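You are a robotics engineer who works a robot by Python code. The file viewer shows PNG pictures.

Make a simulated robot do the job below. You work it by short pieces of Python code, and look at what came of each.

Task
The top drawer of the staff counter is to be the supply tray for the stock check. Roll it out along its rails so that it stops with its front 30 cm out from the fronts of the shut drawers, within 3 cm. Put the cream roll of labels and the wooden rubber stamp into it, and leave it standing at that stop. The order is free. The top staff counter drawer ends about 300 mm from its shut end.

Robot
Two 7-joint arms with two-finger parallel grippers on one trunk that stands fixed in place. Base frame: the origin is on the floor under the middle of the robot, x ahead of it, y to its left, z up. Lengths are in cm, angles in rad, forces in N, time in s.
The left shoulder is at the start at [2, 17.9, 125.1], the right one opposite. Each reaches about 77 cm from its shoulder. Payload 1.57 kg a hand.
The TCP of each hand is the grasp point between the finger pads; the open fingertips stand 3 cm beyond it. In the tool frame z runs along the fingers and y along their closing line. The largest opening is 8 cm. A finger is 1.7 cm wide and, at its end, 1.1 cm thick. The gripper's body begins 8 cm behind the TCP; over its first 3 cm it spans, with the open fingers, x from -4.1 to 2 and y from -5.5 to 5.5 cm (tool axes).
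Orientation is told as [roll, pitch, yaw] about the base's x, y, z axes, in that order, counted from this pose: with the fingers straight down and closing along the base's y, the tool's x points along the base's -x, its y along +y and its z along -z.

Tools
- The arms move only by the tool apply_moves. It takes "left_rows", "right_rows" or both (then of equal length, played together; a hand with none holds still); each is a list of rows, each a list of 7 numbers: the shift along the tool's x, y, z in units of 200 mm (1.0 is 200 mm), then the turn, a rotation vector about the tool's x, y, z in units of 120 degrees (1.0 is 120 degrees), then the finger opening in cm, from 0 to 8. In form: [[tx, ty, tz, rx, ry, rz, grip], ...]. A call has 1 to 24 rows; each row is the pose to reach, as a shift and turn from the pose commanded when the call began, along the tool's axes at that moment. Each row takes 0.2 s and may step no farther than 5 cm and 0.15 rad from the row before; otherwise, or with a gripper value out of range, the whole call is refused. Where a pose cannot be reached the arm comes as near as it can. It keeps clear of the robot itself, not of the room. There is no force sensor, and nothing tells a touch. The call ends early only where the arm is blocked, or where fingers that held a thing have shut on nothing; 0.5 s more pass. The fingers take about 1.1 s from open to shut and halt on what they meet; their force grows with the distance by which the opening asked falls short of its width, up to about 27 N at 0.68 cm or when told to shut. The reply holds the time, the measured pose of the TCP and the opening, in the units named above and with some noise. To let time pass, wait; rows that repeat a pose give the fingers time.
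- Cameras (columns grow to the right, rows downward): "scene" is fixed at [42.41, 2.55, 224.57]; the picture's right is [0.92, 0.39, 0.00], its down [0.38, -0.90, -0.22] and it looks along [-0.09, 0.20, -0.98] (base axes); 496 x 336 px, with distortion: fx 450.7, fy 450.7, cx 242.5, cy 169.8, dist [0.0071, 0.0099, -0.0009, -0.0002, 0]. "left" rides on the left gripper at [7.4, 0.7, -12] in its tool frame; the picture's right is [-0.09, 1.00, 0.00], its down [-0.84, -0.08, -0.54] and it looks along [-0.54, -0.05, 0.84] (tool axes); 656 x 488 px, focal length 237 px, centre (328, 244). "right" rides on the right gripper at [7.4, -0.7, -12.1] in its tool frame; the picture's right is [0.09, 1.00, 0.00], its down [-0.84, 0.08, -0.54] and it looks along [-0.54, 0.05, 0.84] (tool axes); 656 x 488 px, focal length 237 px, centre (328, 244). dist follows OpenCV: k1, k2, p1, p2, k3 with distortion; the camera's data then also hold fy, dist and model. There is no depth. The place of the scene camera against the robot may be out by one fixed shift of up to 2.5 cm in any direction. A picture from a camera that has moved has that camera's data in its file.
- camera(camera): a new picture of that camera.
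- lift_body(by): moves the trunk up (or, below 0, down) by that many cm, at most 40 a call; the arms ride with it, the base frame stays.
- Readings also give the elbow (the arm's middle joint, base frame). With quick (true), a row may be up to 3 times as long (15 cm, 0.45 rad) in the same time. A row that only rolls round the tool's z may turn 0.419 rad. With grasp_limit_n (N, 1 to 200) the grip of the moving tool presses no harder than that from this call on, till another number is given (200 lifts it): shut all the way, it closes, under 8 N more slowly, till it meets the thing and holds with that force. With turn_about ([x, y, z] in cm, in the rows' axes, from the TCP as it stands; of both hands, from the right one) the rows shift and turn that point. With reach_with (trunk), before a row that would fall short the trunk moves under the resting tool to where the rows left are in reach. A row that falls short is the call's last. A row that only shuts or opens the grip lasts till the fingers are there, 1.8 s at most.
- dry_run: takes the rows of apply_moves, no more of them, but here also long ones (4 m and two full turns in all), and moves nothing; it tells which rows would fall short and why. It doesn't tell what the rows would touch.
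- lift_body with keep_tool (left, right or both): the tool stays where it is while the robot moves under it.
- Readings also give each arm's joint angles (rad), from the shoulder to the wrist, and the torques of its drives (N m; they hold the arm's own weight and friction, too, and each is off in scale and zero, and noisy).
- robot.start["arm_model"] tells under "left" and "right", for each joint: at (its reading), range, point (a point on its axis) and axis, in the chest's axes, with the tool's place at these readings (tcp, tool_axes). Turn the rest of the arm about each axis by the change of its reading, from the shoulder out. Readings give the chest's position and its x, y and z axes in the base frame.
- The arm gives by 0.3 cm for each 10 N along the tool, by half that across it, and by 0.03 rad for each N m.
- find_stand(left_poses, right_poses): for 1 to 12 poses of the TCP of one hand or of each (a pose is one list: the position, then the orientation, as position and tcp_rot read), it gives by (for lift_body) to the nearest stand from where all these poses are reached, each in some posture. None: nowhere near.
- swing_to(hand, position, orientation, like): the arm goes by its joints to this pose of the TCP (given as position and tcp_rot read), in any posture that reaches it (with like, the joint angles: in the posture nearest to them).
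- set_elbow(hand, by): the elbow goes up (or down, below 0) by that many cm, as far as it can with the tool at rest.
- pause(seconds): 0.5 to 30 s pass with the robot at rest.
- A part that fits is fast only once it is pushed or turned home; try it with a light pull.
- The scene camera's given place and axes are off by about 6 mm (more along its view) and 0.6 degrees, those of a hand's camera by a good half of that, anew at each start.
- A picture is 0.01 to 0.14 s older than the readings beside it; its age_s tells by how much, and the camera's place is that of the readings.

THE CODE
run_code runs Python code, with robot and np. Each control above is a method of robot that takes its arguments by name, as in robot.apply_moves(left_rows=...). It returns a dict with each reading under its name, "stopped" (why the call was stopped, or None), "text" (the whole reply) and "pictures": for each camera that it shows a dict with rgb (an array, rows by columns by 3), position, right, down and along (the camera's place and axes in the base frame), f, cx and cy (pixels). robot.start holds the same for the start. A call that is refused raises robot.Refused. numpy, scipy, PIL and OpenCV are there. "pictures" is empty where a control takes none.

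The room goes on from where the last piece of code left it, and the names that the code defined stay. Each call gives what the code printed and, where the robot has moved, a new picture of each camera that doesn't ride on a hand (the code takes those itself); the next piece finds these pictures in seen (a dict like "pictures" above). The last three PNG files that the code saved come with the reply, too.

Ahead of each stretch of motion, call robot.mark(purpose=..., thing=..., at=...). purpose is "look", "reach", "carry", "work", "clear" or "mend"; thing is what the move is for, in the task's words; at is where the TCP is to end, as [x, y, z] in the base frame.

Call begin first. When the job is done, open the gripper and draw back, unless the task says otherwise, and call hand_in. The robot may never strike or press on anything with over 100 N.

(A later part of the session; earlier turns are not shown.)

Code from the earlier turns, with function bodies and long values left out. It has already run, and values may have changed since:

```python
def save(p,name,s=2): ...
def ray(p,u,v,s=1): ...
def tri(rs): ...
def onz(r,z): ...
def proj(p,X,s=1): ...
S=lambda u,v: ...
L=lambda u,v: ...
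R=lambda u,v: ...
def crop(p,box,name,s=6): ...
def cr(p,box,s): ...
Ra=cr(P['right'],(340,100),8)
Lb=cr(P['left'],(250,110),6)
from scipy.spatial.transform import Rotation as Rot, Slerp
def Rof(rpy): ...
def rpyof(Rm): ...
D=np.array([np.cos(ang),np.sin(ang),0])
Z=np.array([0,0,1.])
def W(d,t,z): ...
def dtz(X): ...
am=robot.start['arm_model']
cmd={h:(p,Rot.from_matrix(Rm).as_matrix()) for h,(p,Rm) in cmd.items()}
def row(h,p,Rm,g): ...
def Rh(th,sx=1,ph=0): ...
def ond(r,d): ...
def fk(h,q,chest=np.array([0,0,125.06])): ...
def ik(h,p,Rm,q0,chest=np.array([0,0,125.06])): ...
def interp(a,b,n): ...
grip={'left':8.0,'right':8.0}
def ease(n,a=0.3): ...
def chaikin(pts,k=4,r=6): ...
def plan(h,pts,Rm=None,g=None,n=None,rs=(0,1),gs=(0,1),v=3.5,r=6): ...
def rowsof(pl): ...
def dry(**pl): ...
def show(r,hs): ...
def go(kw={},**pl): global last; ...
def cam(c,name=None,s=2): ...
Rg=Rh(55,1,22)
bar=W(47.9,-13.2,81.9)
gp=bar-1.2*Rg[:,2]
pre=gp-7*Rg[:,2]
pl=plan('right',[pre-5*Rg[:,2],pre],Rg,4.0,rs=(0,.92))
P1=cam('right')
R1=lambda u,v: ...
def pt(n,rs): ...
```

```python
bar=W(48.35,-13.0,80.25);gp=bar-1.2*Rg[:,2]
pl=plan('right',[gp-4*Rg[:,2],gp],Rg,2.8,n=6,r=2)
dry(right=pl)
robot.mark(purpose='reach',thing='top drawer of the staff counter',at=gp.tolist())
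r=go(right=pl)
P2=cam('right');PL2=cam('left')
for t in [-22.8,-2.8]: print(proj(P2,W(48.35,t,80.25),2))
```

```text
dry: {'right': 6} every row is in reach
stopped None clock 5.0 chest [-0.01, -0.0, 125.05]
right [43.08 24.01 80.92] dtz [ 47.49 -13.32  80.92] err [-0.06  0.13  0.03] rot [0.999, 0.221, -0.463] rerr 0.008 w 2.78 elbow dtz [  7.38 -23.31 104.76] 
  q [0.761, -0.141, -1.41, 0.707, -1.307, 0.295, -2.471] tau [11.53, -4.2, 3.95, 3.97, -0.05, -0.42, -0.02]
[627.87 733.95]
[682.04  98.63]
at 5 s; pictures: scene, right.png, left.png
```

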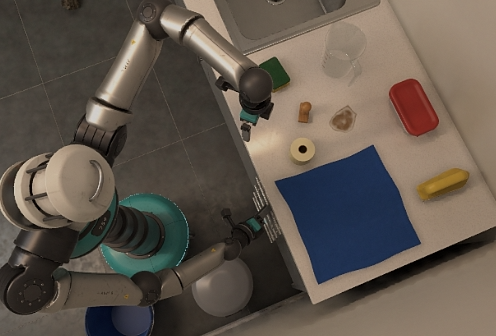

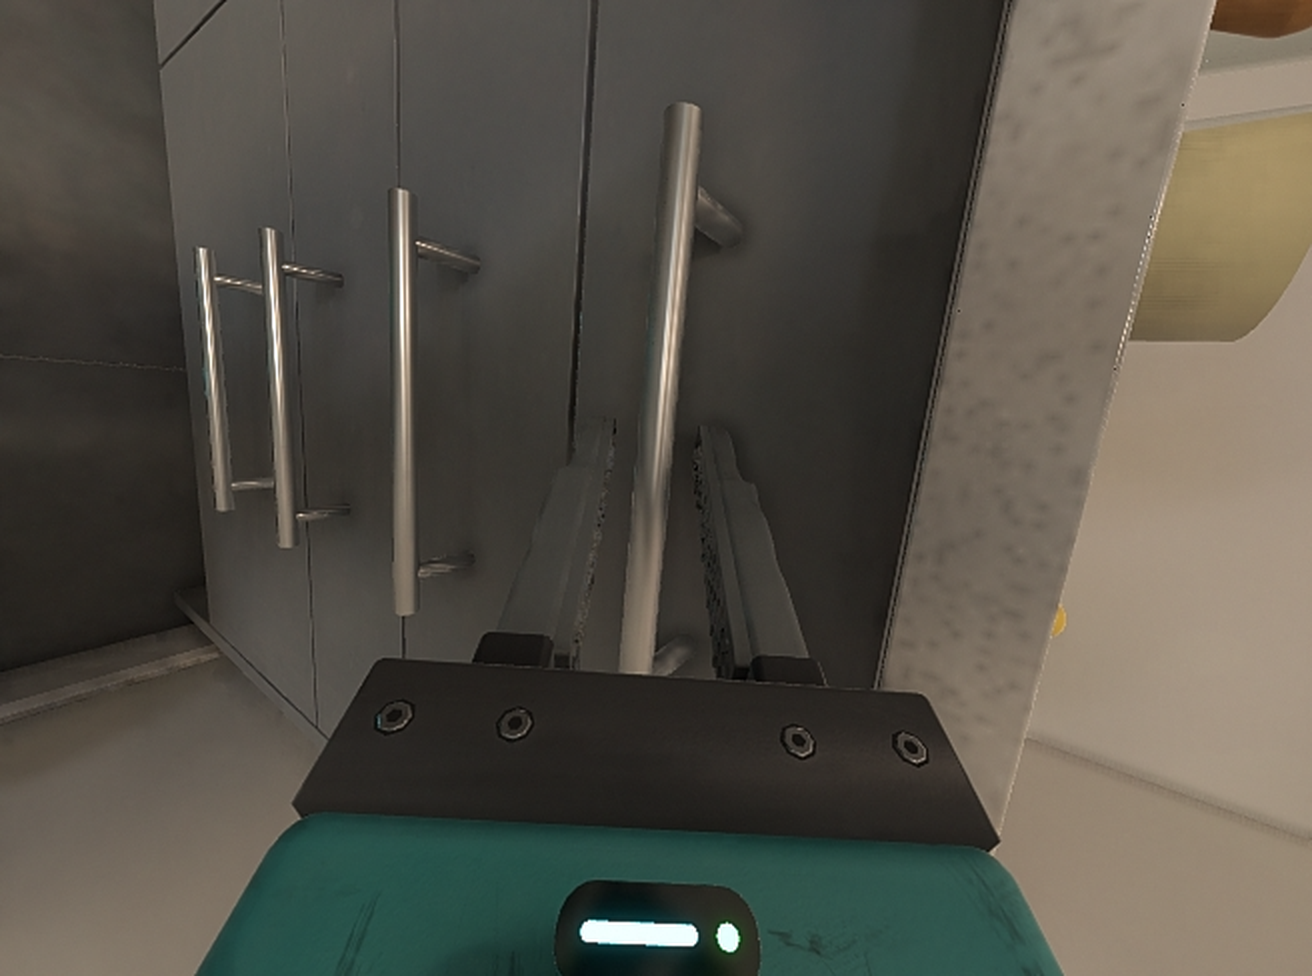

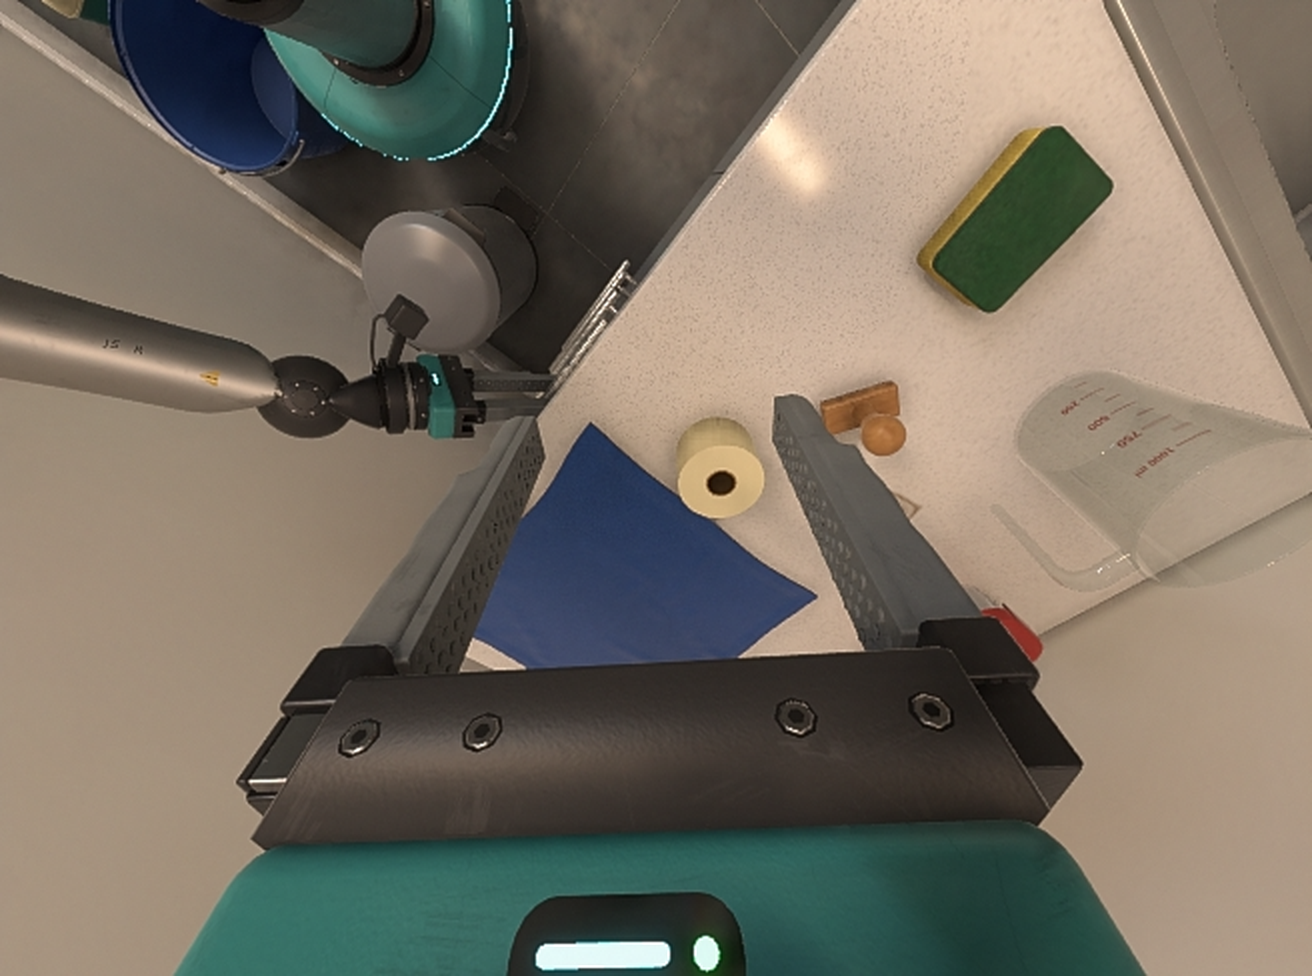

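```python
R2=lambda u,v:ray(P2,u,v,2)
X=pt('e1',[R1(651,136),R2(683,105)]);pt('e1',[Ra(982,255),R2(683,105)]);pt('e1',[Lb(312,300),R2(683,105)])
robot.mark(purpose='reach',thing='top drawer of the staff counter',at=gp.tolist())
r=go(right=[(gp,Rg,0.0)])
P3=cam('right')
pl=plan('right',[gp-29.9*D],Rg,0.0,n=18)
dry(right=pl)
```

```text
e1 [36.16 30.89 80.88] dtz [47.43 -3.56 80.88] [0.01 0.01]
e1 [36.52 32.66 79.92] dtz [48.93 -2.56 79.92] [0.03 0.03]
e1 [35.99 31.6  80.44] dtz [47.8  -2.94 80.44] [0.34 0.34]
stopped None clock 6.0 chest [0.03, -0.0, 125.05]
right [43.23 23.81 80.84] dtz [ 47.45 -13.57  80.84] err [ 0.09 -0.07 -0.05] rot [0.997, 0.219, -0.464] rerr 0.006 w 1.14 elbow dtz [  7.38 -23.31 104.76] 
  q [0.759, -0.143, -1.405, 0.702, -1.304, 0.3, -2.482] tau [12.82, -6.28, 3.95, 5.59, 0.28, -0.4, -0.03]
dry: {'right': 18} every row is in reach
at 6 s; pictures: scene, right.png
```

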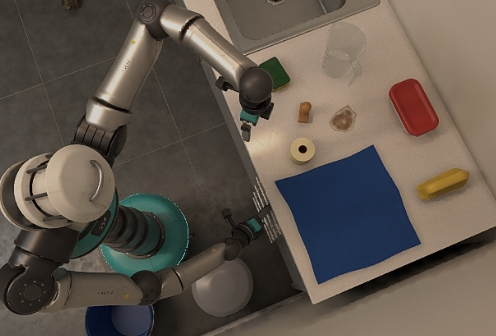

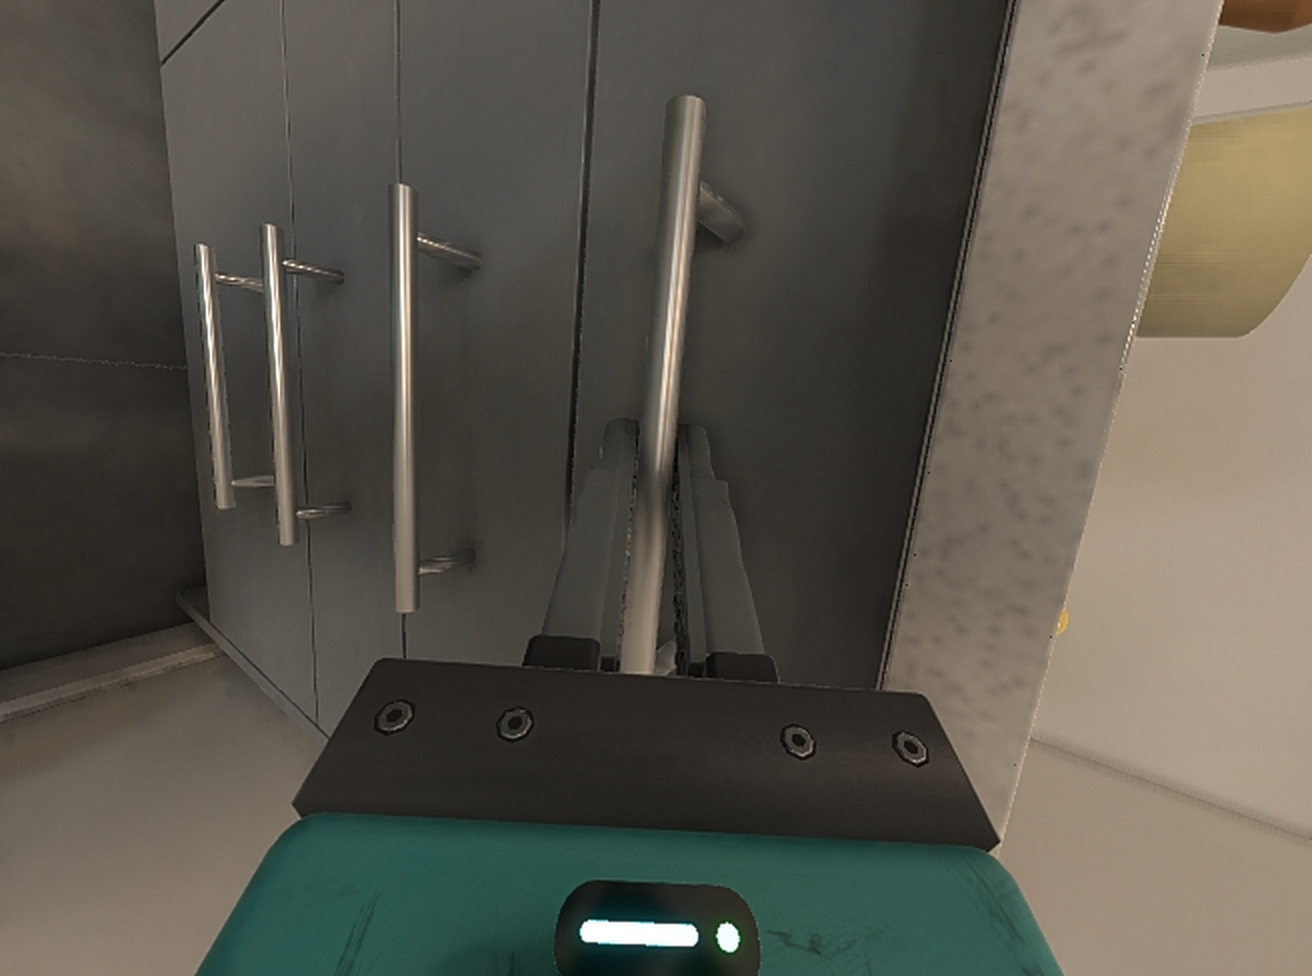

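```python
robot.mark(purpose='work',thing='top drawer of the staff counter',at=(gp-29.9*D).tolist())
r=go(right=pl)
P4=cam('right');PL4=cam('left');PS4=cam('scene',s=3)
```

```text
stopped None clock 9.9 chest [0.09, -0.06, 125.03]
right [22.25  2.94 80.82] dtz [ 17.86 -13.59  80.82] err [ 0.33  0.13 -0.07] rot [0.995, 0.211, -0.474] rerr 0.007 w 1.15 elbow dtz [-21.8  -29.41 102.6 ] 
  q [0.098, 0.766, -1.178, 1.946, -2.51, 0.271, -1.607] tau [2.98, 1.39, 1.08, 8.02, 0.43, -1.37, -0.11]
at 10 s; pictures: scene, right.png, left.png, scene.png
```

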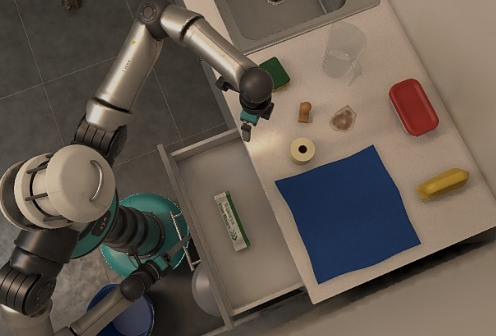

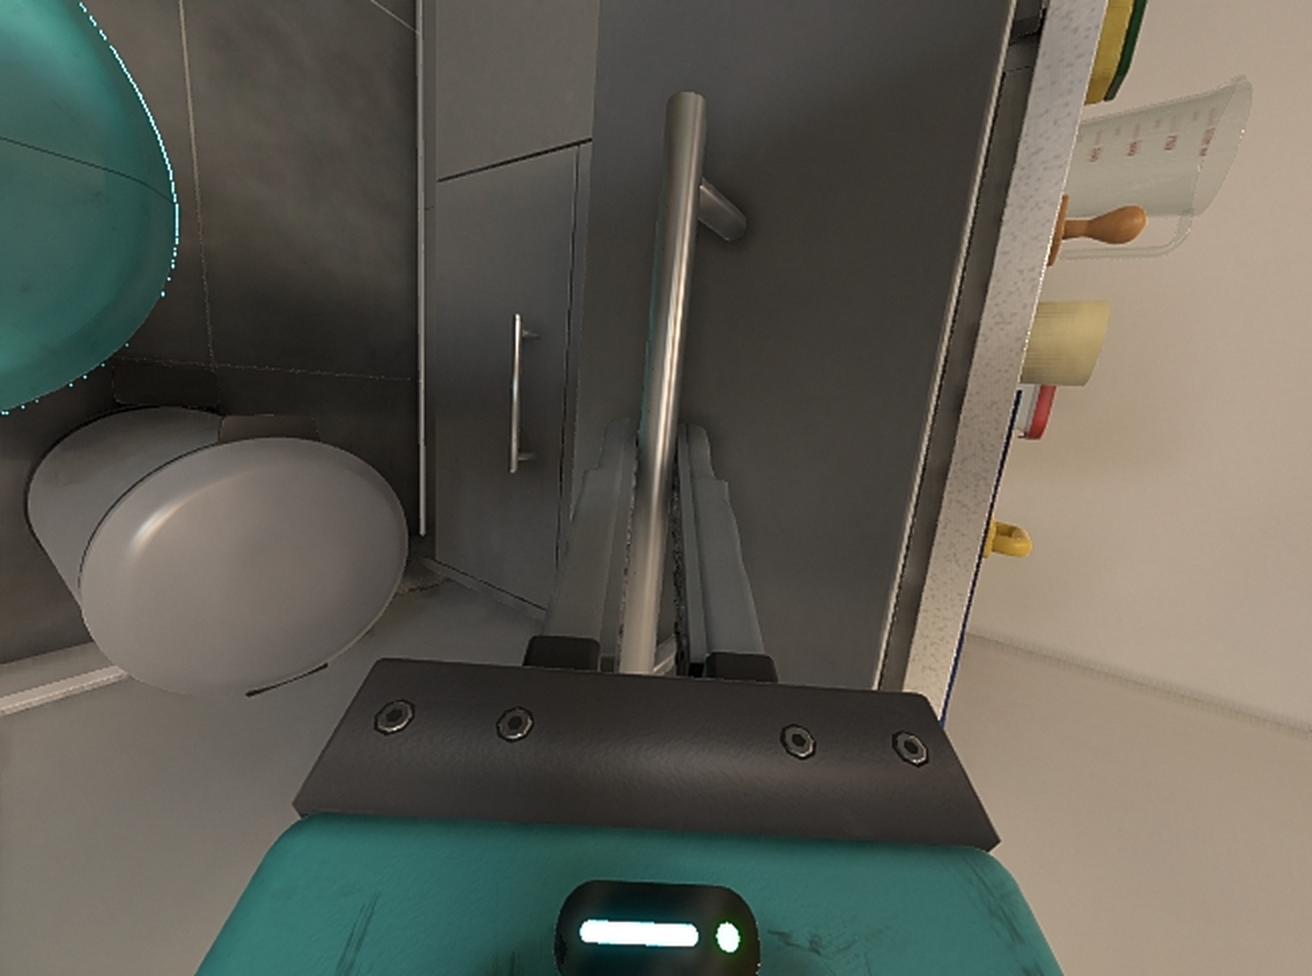

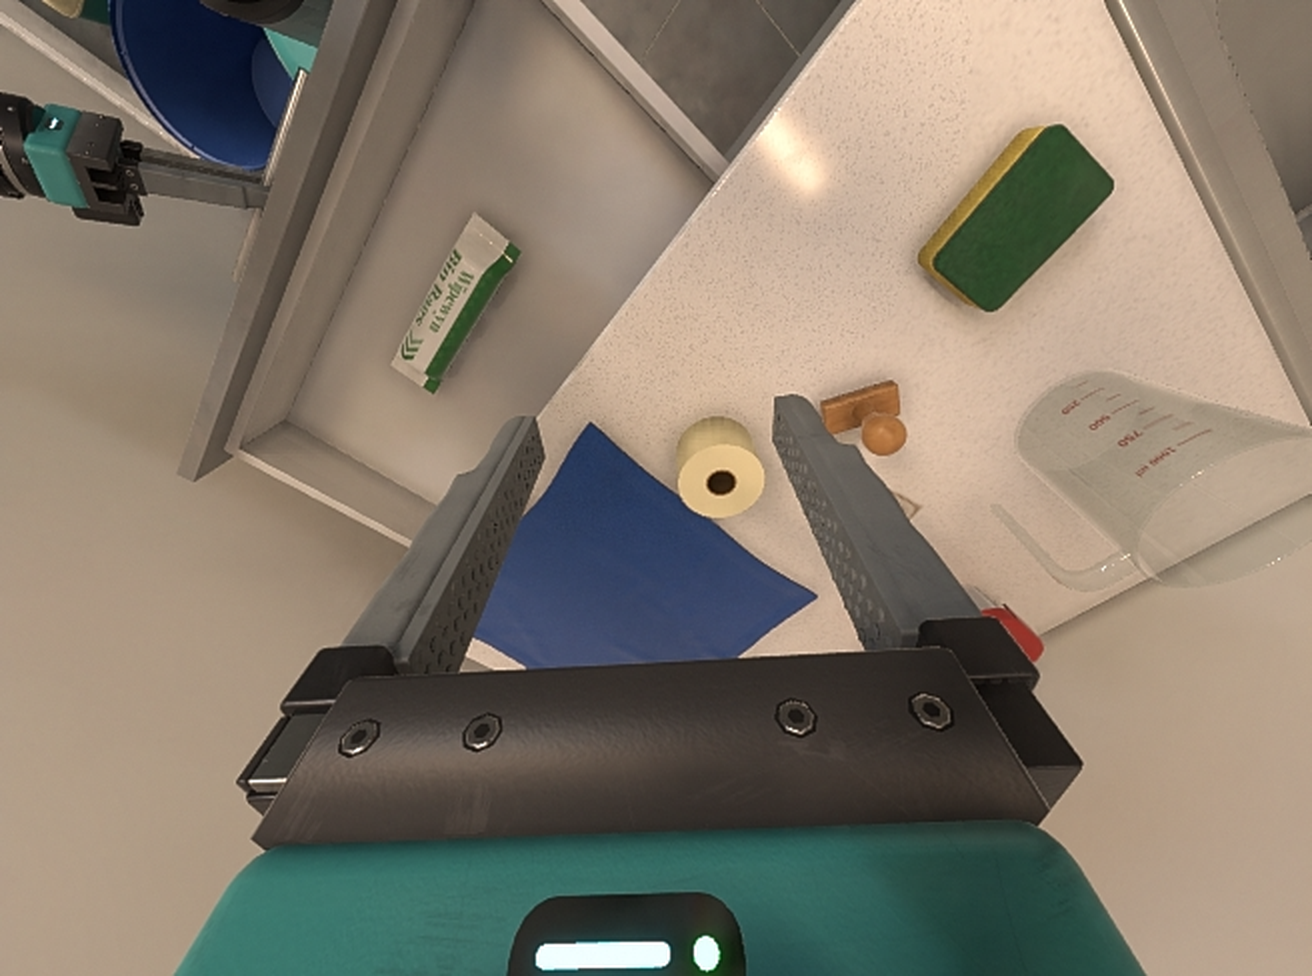

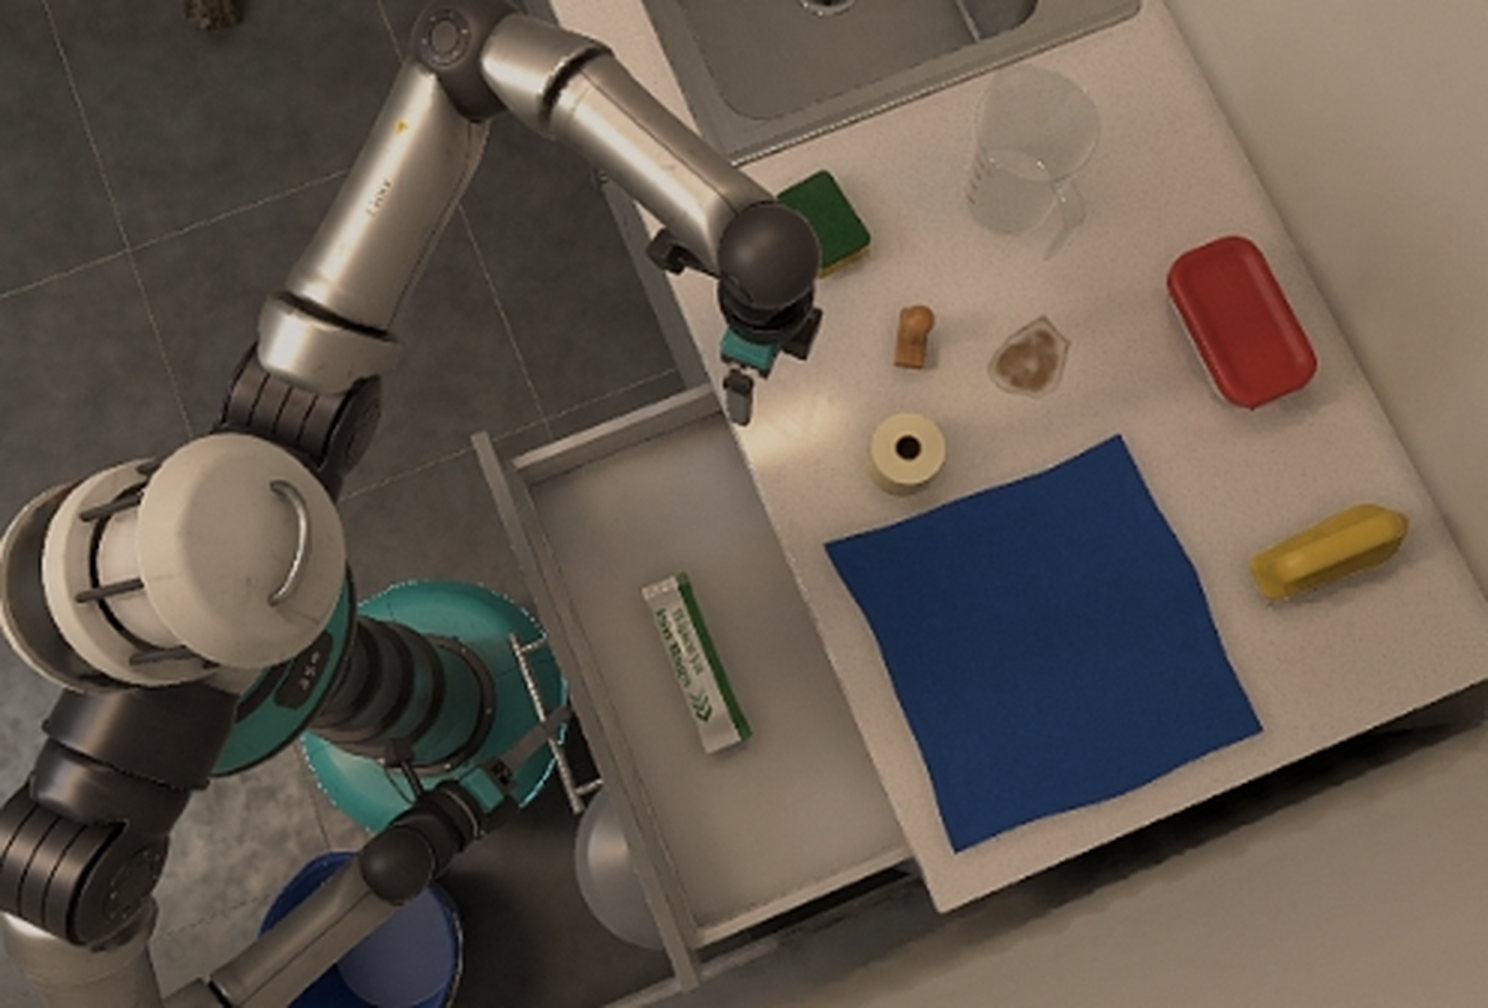

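```python
p=cmd['right'][0]
back=p-7*Rg[:,2]
robot.mark(purpose='clear',thing='top drawer of the staff counter',at=back.tolist())
r=go(right=[(p,Rg,2.8)])
P5=cam('right')
PL5=robot.camera(camera='left')['pictures']['left'];PS5=robot.camera(camera='scene')['pictures']['scene']
crop(PL5,(80,0,380,290),'b.png',4);crop(PS5,(150,110,320,336),'c.png',6)
plb=plan('right',[back],Rg,4.0,n=4,gs=(.5,1));dry(right=plb)
```

```text
stopped None clock 11.3 chest [-0.08, 0.07, 125.09]
right [21.99  2.86 80.98] dtz [ 17.62 -13.47  80.98] err [0.07 0.05 0.09] rot [0.995, 0.211, -0.474] rerr 0.007 w 2.76 elbow dtz [-22.14 -29.22 102.43] 
  q [0.086, 0.768, -1.171, 1.951, -2.515, 0.272, -1.609] tau [3.99, 2.82, 2.75, 5.41, -0.03, -0.82, -0.08]
dry: {'right': 4} every row is in reach
at 11 s; pictures: scene, right.png, b.png, c.png
```

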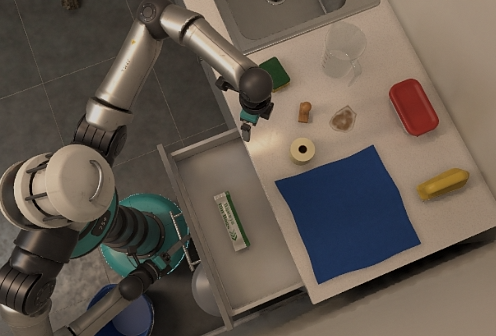

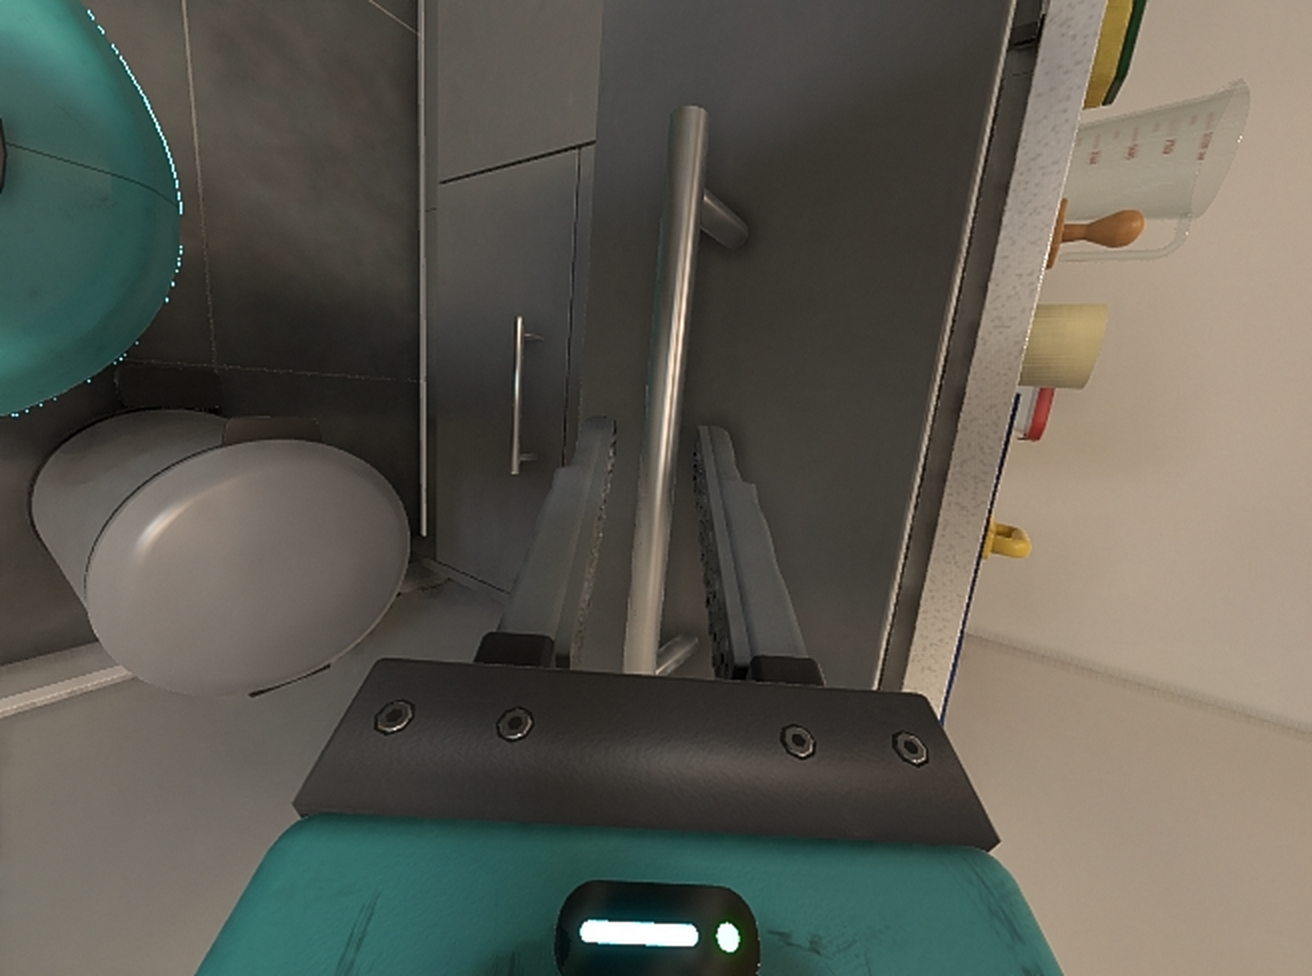

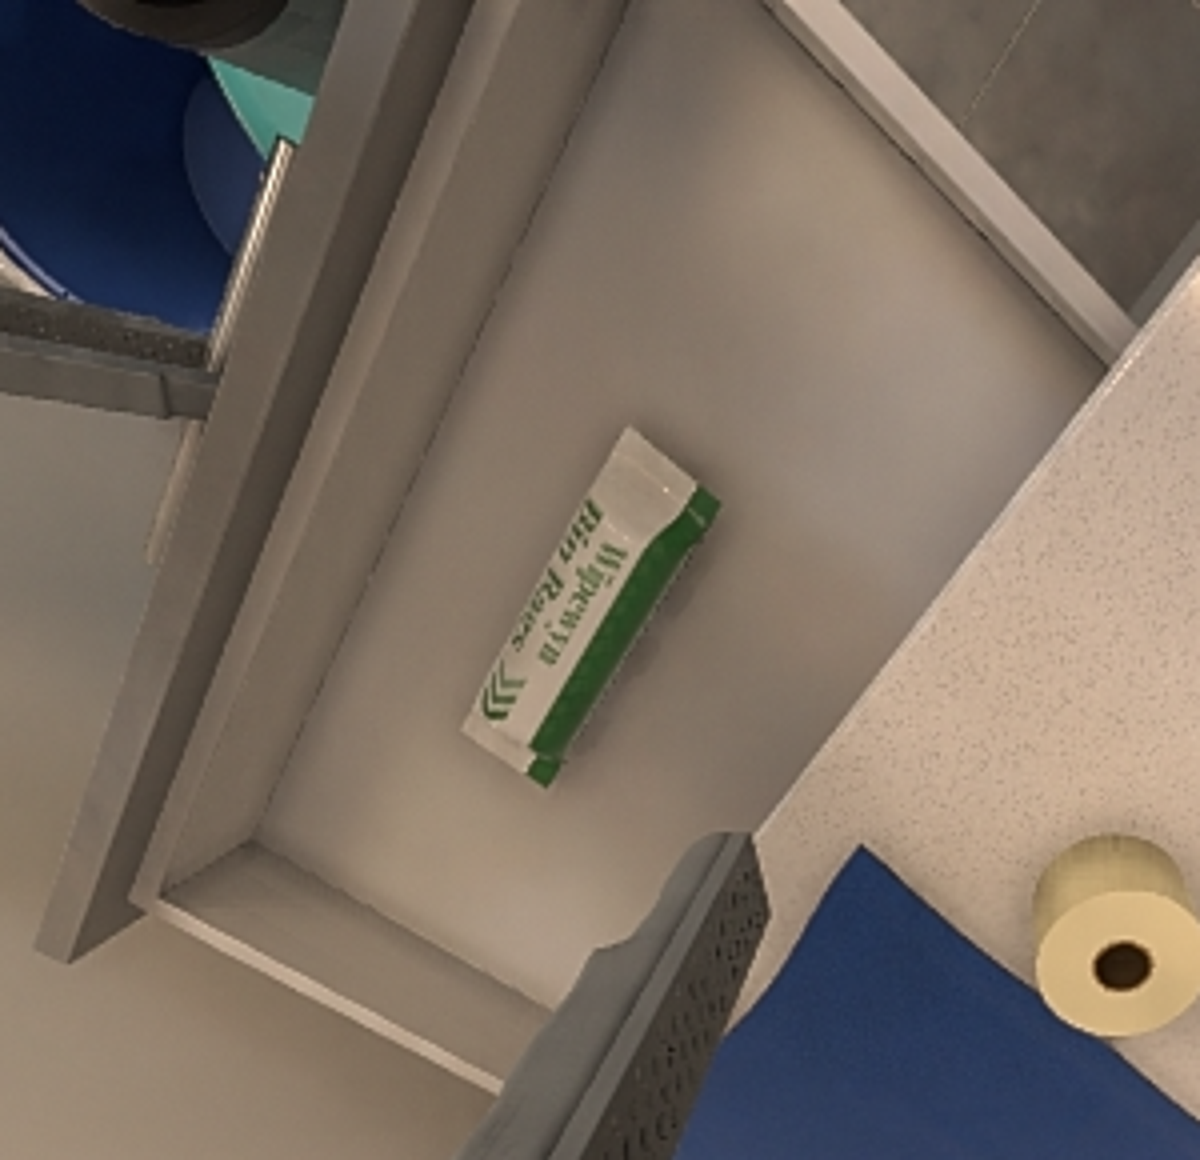

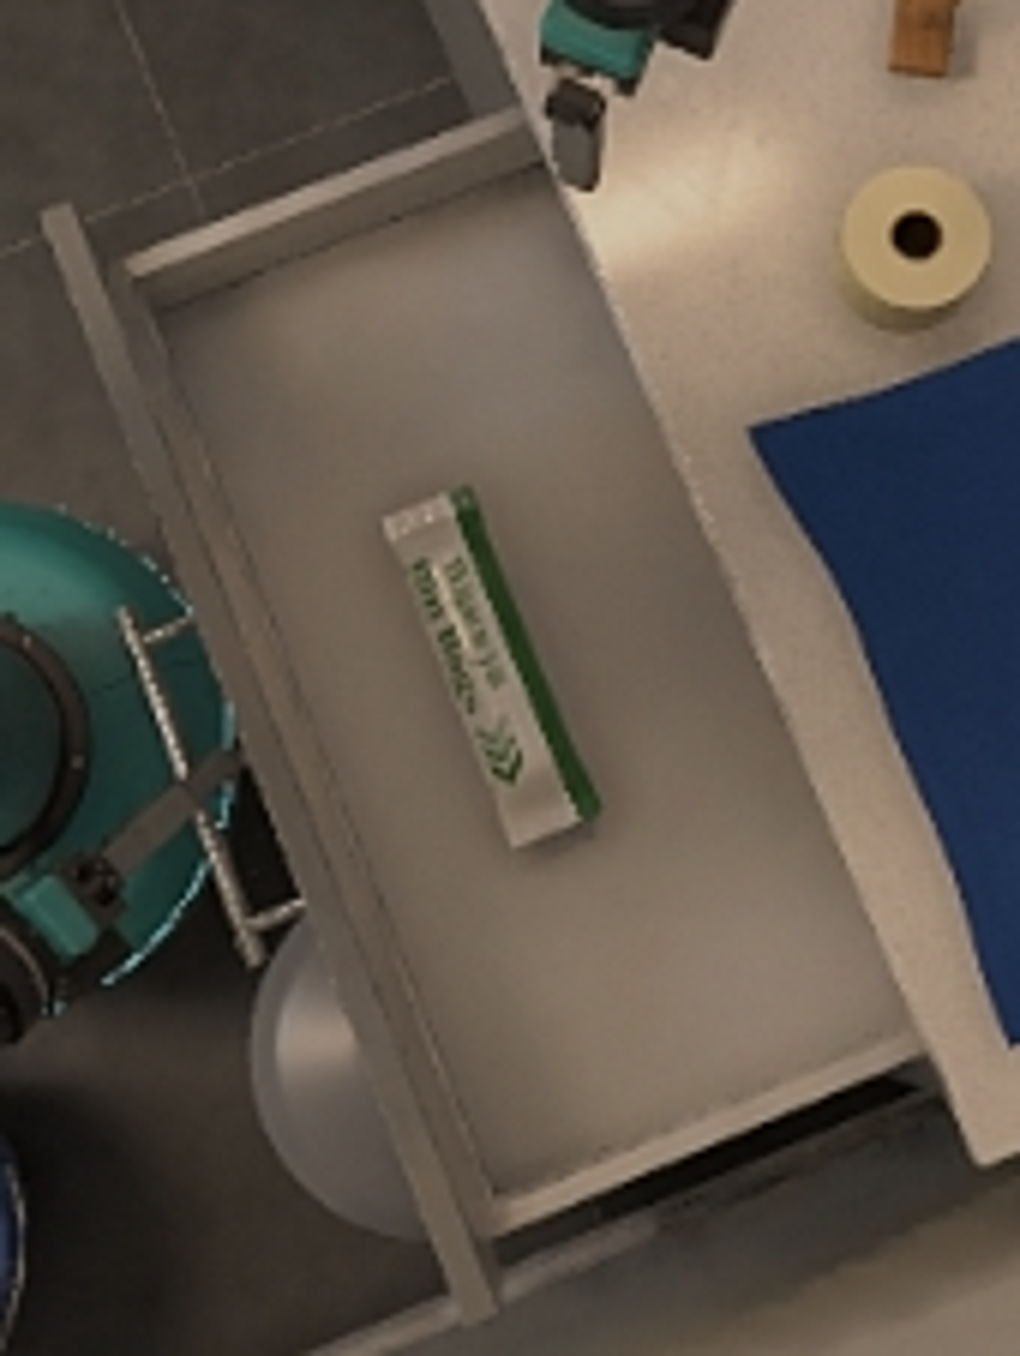

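```python
r=go(right=plb)
P6=cam('right')
Lb5=cr(PL5,(80,0),4);Sc5=cr(PS5,(150,110),6);R5=lambda u,v:ray(P5,u,v,2)
pt('pack1',[Lb5(630,427),Sc5(383,519)]);pt('pack2',[Lb5(721,502),Sc5(470,485)]);pt('pack3',[Lb5(547,789),Sc5(602,808)]);pt('pack4',[Lb5(461,731),Sc5(514,850)])
pt('front top corner',[Lb5(35,945),Sc5(468,1325)]);pt('front top corner in',[Lb5(69,964),Sc5(499,1312)])
pt('box top corner',[Lb5(160,895),Sc5(497,1208)])
pt('floor corner',[Lb5(253,838),Sc5(492,1195)])
pt('bar e1',[Lb5(287,141),Sc5(121,609)]);pt('bar e1',[Lb5(287,141),R5(689,109)]);pt('bar e2',[Lb5(153,563),Sc5(256,965)])
pt('ball',[L(884,434),R5(1124,228)])
for z in [75,76,77,78]:
    print(z,'L',[dtz(onz(Lb5(*q),z))[:2] for q in [(253,838),(628,0),(550,1010),(765,8),(1105,365)]],'S',[dtz(onz(Sc5(*q),z))[:2] for q in [(160,315),(540,162)]])
```

```text
stopped None clock 12.5 chest [-0.1, 0.07, 125.09]
right [19.87 -2.86 84.63] dtz [ 12.08 -16.03  84.63] err [-0.13 -0.07  0.02] rot [0.993, 0.217, -0.47] rerr 0.002 w 4.02 elbow dtz [-26.53 -32.22 107.78] 
  q [0.052, 1.026, -1.161, 2.143, -2.454, 0.199, -1.599] tau [2.9, 4.71, 3.59, 5.17, -0.11, -0.83, -0.09]
pack1 [24.82 21.09 79.4 ] dtz [32.47 -2.53 79.4 ] [0.43 0.43]
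pack2 [28.35 24.59 79.75] dtz [37.44 -2.53 79.75] [0.31 0.31]
pack3 [41.58 11.37 79.74] dtz [ 37.51 -21.23  79.74] [0.29 0.29]
pack4 [38.13  7.54 79.11] dtz [ 32.37 -21.51  79.11] [0.29 0.29]
front top corner [ 45.04 -14.41  87.05] dtz [ 21.8  -41.96  87.05] [0.17 0.17]
front top corner in [ 46.22 -13.25  87.16] dtz [ 23.46 -41.97  87.16] [0.22 0.22]
box top corner [44.17 -9.18 84.15] dtz [ 24.87 -37.63  84.15] [0.09 0.09]
floor corner [44.   -9.2  76.65] dtz [ 24.74 -37.53  76.65] [0.35 0.35]
bar e1 [13.97 10.94 80.38] dtz [17.62 -2.09 80.38] [0.42 0.42]
bar e1 [14.93 10.83 80.33] dtz [18.23 -2.84 80.33] [0.55 0.55]
bar e2 [28.24 -3.14 80.51] dtz [ 17.82 -22.13  80.51] [0.41 0.41]
ball [42.57 53.65 97.21] dtz [68.01  8.07 97.21] [0.39 0.39]
75 L [array([ 24.48, -39.11]), array([24.45,  9.88]), array([ 44.66, -39.37]), array([28.92, 13.3 ]), array([48.3 , 13.31])] S [array([24.59, 14.17]), array([48.03, 14.48])]
76 L [array([ 24.84, -38.22]), array([24.81,  9.88]), array([ 44.65, -38.47]), array([29.19, 13.24]), array([48.22, 13.25])] S [array([24.64, 13.89]), array([47.92, 14.19])]
77 L [array([ 25.2 , -37.33]), array([25.17,  9.87]), array([ 44.64, -37.58]), array([29.47, 13.18]), array([48.15, 13.18])] S [array([24.69, 13.61]), array([47.81, 13.91])]
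78 L [array([ 25.56, -36.43]), array([25.53,  9.87]), array([ 44.63, -36.68]), array([29.75, 13.11]), array([48.07, 13.12])] S [array([24.73, 13.32]), array([47.7 , 13.62])]
at 13 s; pictures: scene, right.png
```

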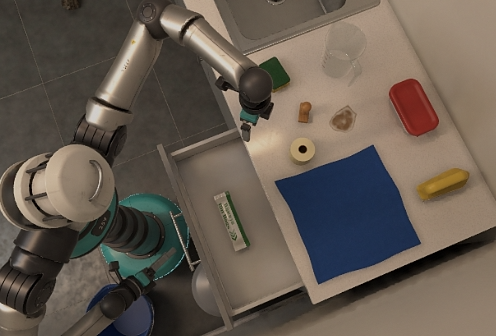

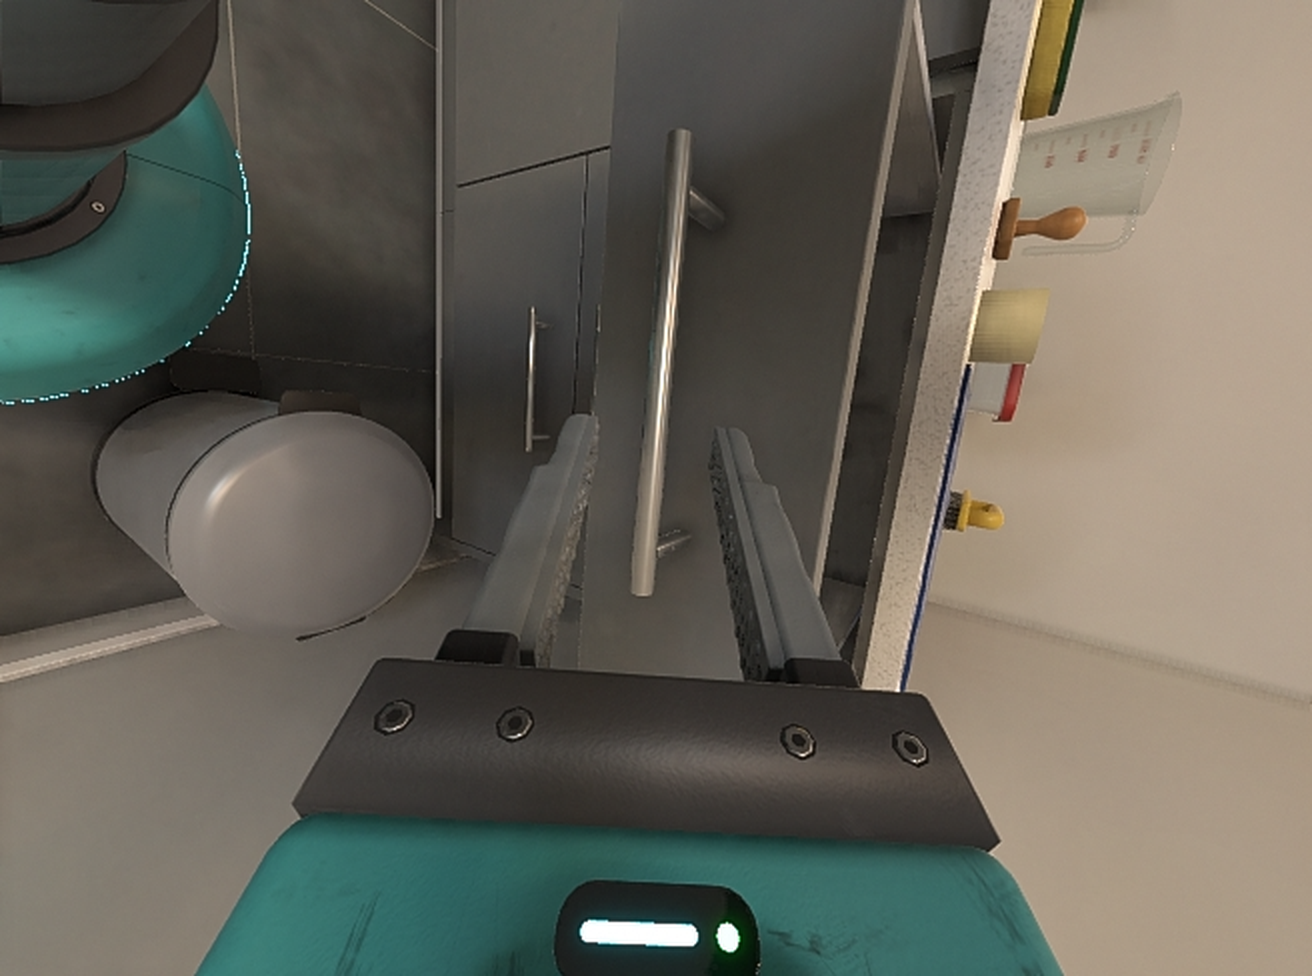

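```python
R6=lambda u,v:ray(P6,u,v,2)
roll=np.array([45.95,41.4,0])
def hit_cyl(r,c,rad):
    o,d=r;a=d[:2]@d[:2];b=2*(o[:2]-c[:2])@d[:2];cc=(o[:2]-c[:2])@(o[:2]-c[:2])-rad**2
    return o+d*(-b-np.sqrt(b*b-4*a*cc))/2/a
print('top',hit_cyl(R1(1079,220),roll,3.55),hit_cyl(R6(1045,325),roll,3.55),'bottom',hit_cyl(R1(937,230),roll,3.55))
Ry=lambda y:Rof([0,0,np.radians(y)])
stamp=np.array([42.4,53.7,0])
for y1,y2,y3,y4 in [(25,45,14,45),(30,30,25,45),(15,30,14,30)]:
    wp=[(roll+103*Z,y1),(roll+95*Z,y1),(roll+100*Z,y1),(W(40,5.5,99),y2),(W(32,5.5,88),y2),(W(32,5.5,80.3),y2),(W(32,5.5,89),y2),(W(40,5.5,101),y2),(stamp+105*Z,y3),(stamp+96.5*Z,y3),(stamp+102*Z,y3),(W(41,5.5,101),y4),(W(41,5.5,82),y4),(W(41,5.5,100),y4)]
    print(robot.dry_run(left_rows=[row('left',p,Ry(y),8) for p,y in wp])['text'])
h='left';q=np.array(am[h]['at']);a=cmd[h]
for w,y in wp:
    for p_,R_ in interp(a,(w,Ry(y)),6): q,e=ik(h,p_,R_,q)
    a=(w,Ry(y));pts=fk(h,q)[2];print('   ',q,round(e,2),'elb',dtz(pts[3]),'wr',dtz(pts[5]))
```

```text
top [44.94 38.   96.34] [44.23 38.29 96.72] bottom [44.81 38.04 90.83]
left hand would fall short: row 6, 7, 10, 11, 13 (row 6: joint 1 at its end (1 is at the shoulder); short by 5.3 cm and 0.0 rad; another posture of the arm reaches the last pose; with reach_with the robot looks for a place from which the rows are in reach)
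left hand would fall short: row 6, 7, 10, 11, 13 (row 6: joint 1 at its end (1 is at the shoulder); short by 5.3 cm and 0.0 rad; another posture of the arm reaches the last pose; with reach_with the robot looks for a place from which the rows are in reach)
left hand would fall short: row 6, 7, 10, 11, 13 (row 6: joint 1 at its end (1 is at the shoulder); short by 5.3 cm and 0.0 rad; another posture of the arm reaches the last pose; with reach_with the robot looks for a place from which the rows are in reach)
    [-1.05  2.28  0.52  1.17  2.17 -1.17  0.26] 0.0 elb [ 42.15  13.26 132.98] wr [ 61.78  -3.   124.  ]
    [-1.15  2.55  0.03  1.13  2.79 -0.82 -0.04] 0.27 elb [ 41.94   6.31 132.34] wr [ 61.53  -2.89 116.14]
    [-1.02  2.56 -0.    1.16  2.77 -0.92 -0.02] 0.0 elb [ 41.14   7.06 135.26] wr [ 61.78  -3.   121.  ]
    [-0.47  2.57 -0.38  2.34  1.97 -0.32  1.06] 0.01 elb [ 35.11  13.98 145.19] wr [ 40.02   5.5  120.  ]
    [-1.03  2.11  0.04  2.43  0.8  -0.73  2.07] 0.0 elb [ 41.81  18.92 130.31] wr [ 32.01   5.5  109.  ]
    [-1.15  2.1  -0.    2.29  0.65 -0.56  2.1 ] 4.61 elb [ 42.12  18.81 128.47] wr [ 33.93   8.04 105.08]
    [-0.98  2.33 -0.08  2.46  0.66 -0.57  2.33] 0.0 elb [ 41.87  13.62 133.81] wr [ 32.    5.5 110. ]
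    [-0.3   2.41 -0.35  2.36  1.88 -0.55  1.11] 0.0 elb [ 34.38  19.42 144.47] wr [ 40.    5.5 122. ]
    [-1.06  2.24  0.29  0.78  2.44 -1.27 -0.22] 0.01 elb [ 42.32  14.65 131.83] wr [ 67.91   8.23 126.  ]
    [-1.15  2.33  0.    0.91  2.78 -0.96 -0.32] 1.45 elb [ 42.75  12.68 130.59] wr [ 66.33   8.51 118.07]
    [-1.12  2.35 -0.01  0.77  2.8  -1.15 -0.35] 0.0 elb [ 42.57  12.07 131.53] wr [ 67.93   8.23 123.  ]
    [-0.38  2.57 -0.39  2.32  2.14 -0.4   0.88] 0.01 elb [ 33.9   15.22 146.2 ] wr [ 41.01   5.5  122.  ]
    [-1.15  2.25  0.    2.03  1.06 -0.36  1.78] 1.46 elb [ 42.69  14.84 129.9 ] wr [ 41.13   6.17 104.35]
    [-0.35  2.39 -0.34  2.31  1.87 -0.54  1.1 ] 0.0 elb [ 35.28  19.17 143.6 ] wr [ 41.    5.5 121. ]
at 13 s; pictures: scene
```

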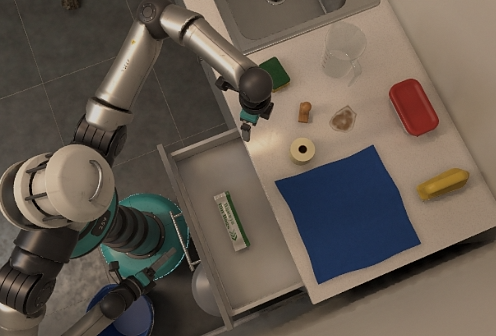

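```python
h='left';q0=np.array(am[h]['at'])
y1,y2,y3,y4=25,45,14,45
wp=[(roll+103*Z,y1),(roll+95*Z,y1),(roll+100*Z,y1),(W(40,5.5,99),y2),(W(32,5.5,88),y2),(W(32,5.5,80.3),y2),(W(32,5.5,89),y2),(W(40,5.5,101),y2),(stamp+105*Z,y3),(stamp+96.5*Z,y3),(stamp+102*Z,y3),(W(41,5.5,101),y4),(W(41,5.5,82),y4),(W(41,5.5,100),y4)]
sols=[]
for seed in [[1.5,1.1,1.7,1.2,1.6,-1.6,0.3],[1.9,1.1,2.2,1.2,1.8,-1.5,0.3],[1.1,1.1,1.0,1.2,1.3,-1.7,0.3],[0.8,1.0,.6,1.2,1.0,-1.9,0.3]]:
    qs,e=ik(h,wp[0][0],Ry(y1),np.array(seed));sols.append(qs)
    print('sol',qs,e,'elbow',fk(h,qs)[2][3])
    for s in np.linspace(0,1,6):
        p_,R_,pts=fk(h,q0+(qs-q0)*s);print('     ',p_,rpyof(R_),pts[3])
q=sols[0];a=(wp[0][0],Ry(y1))
for w,y in wp[1:]:
    for p_,R_ in interp(a,(w,Ry(y)),6): q,e=ik(h,p_,R_,q)
    a=(w,Ry(y));pts=fk(h,q)[2];print('   ',q,round(e,2),'elb',dtz(pts[3]),'wr',dtz(pts[5]))
print(robot.find_stand(left_poses=[list(map(float,w))+[0,0,float(np.radians(y))] for w,y in wp[1:13]])['text'])
```

```text
sol [ 2.75  0.58  2.57  1.87  2.86 -0.46 -0.11] 15.015643116287027 elbow [ 13.12  35.15 145.93]
      [ 31.84  37.42 117.8 ] [-0. -0.  0.] [  5.99  44.78 135.96]
      [ 27.99  29.47 147.93] [-0.46 -1.2  -0.07] [  1.75  46.72 130.23]
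      [ -6.23  31.5  159.04] [ 2.56 -0.71  2.75] [  4.64  47.06 124.65]
      [-29.48  41.25 130.47] [2.03 0.4  2.38] [ 12.06  45.4  125.15]
      [-8.21 49.1  98.1 ] [0.67 0.69 1.1 ] [ 17.09  41.42 133.78]
      [ 33.04  45.49 105.55] [-0.03 -0.2   0.44] [ 13.12  35.15 145.93]
sol [ 2.75  0.58  2.57  1.87  2.86 -0.46 -0.11] 15.015642004227495 elbow [ 13.12  35.15 145.93]
      [ 31.84  37.42 117.8 ] [-0. -0.  0.] [  5.99  44.78 135.96]
      [ 27.99  29.47 147.93] [-0.46 -1.2  -0.07] [  1.75  46.72 130.23]
      [ -6.23  31.5  159.04] [ 2.56 -0.71  2.75] [  4.64  47.06 124.65]
      [-29.48  41.25 130.47] [2.03 0.4  2.38] [ 12.06  45.4  125.15]
      [-8.21 49.1  98.1 ] [0.67 0.69 1.1 ] [ 17.09  41.42 133.78]
      [ 33.04  45.49 105.55] [-0.03 -0.2   0.44] [ 13.12  35.15 145.93]
sol [ 0.94  0.77 -0.31  1.17  0.78 -2.01  0.36] 0.007292213940492746 elbow [ 20.97  37.51 114.45]
      [ 31.84  37.42 117.8 ] [-0. -0.  0.] [  5.99  44.78 135.96]
      [ 32.76  44.82 116.09] [-0.03 -0.11  0.2 ] [  4.36  46.71 129.71]
      [ 33.92  49.13 111.9 ] [-0.08 -0.13  0.36] [  5.52  46.91 123.29]
      [ 36.58  49.65 106.97] [-0.1  -0.09  0.46] [  9.26  45.37 117.98]
      [ 40.86  46.71 103.46] [-0.08 -0.04  0.47] [ 14.8   42.17 114.83]
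      [ 45.95  41.4  103.  ] [-0.   -0.    0.44] [ 20.97  37.51 114.45]
sol [ 0.94  0.77 -0.31  1.17  0.78 -2.01  0.36] 0.006847016210459374 elbow [ 20.97  37.51 114.45]
      [ 31.84  37.42 117.8 ] [-0. -0.  0.] [  5.99  44.78 135.96]
      [ 32.76  44.82 116.09] [-0.03 -0.11  0.2 ] [  4.36  46.71 129.71]
      [ 33.92  49.13 111.9 ] [-0.08 -0.13  0.36] [  5.52  46.91 123.29]
      [ 36.58  49.65 106.97] [-0.1  -0.09  0.46] [  9.26  45.37 117.98]
      [ 40.86  46.71 103.46] [-0.08 -0.04  0.47] [ 14.8   42.17 114.83]
      [ 45.95  41.4  103.  ] [-0.   -0.    0.44] [ 20.97  37.51 114.45]
    [ 2.67  0.7   2.57  1.9   2.86 -0.3  -0.17] 16.93 elb [ 36.4   17.18 143.01] wr [ 50.97  12.72 120.69]
    [ 2.72  0.62  2.57  1.89  2.86 -0.39 -0.13] 15.61 elb [ 35.    16.11 144.91] wr [ 51.57  11.57 124.04]
    [ 2.68  0.44  2.57  2.39  2.86 -0.12  0.35] 3.06 elb [ 33.48  11.56 146.94] wr [ 39.61   9.06 120.73]
    [ 1.75 -0.3   2.57  2.44  2.28  0.87  1.62] 0.0 elb [ 29.   -13.7  127.79] wr [ 32.01   5.5  109.  ]
    [ 1.47 -0.33  2.57  2.21  2.42  0.89  1.68] 0.0 elb [ 28.14 -13.8  119.82] wr [ 32.    5.5 101.3]
    [ 1.73 -0.38  2.5   2.46  2.23  0.94  1.7 ] 0.0 elb [ 27.21 -14.73 127.27] wr [ 32.    5.5 110. ]
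    [ 2.08 -0.36  2.18  2.36  1.49  0.96  2.1 ] 0.0 elb [ 26.45 -12.24 137.24] wr [ 40.    5.5 122. ]
    [1.79 0.39 1.98 0.78 1.07 1.39 2.31] 0.01 elb [ 41.68   2.82 129.59] wr [ 67.92   8.23 126.  ]
    [1.6  0.43 2.08 0.71 1.14 1.26 2.32] 0.0 elb [ 42.25   3.52 124.5 ] wr [ 67.93   8.23 117.5 ]
    [1.73 0.4  2.01 0.77 1.1  1.34 2.3 ] 0.0 elb [ 41.91   2.84 127.94] wr [ 67.93   8.23 123.  ]
    [ 2.05 -0.35  2.15  2.32  1.48  0.99  2.12] 0.0 elb [ 26.89 -12.3  136.63] wr [ 41.    5.5 122. ]
    [ 1.54 -0.18  2.41  1.99  2.04  0.83  1.92] 0.0 elb [ 32.12 -11.5  122.04] wr [ 41.    5.5 103. ]
    [ 2.   -0.35  2.15  2.31  1.52  1.    2.1 ] 0.0 elb [ 27.2  -12.66 135.5 ] wr [ 41.    5.5 121. ]
by: None
at 13 s; pictures: scene
```

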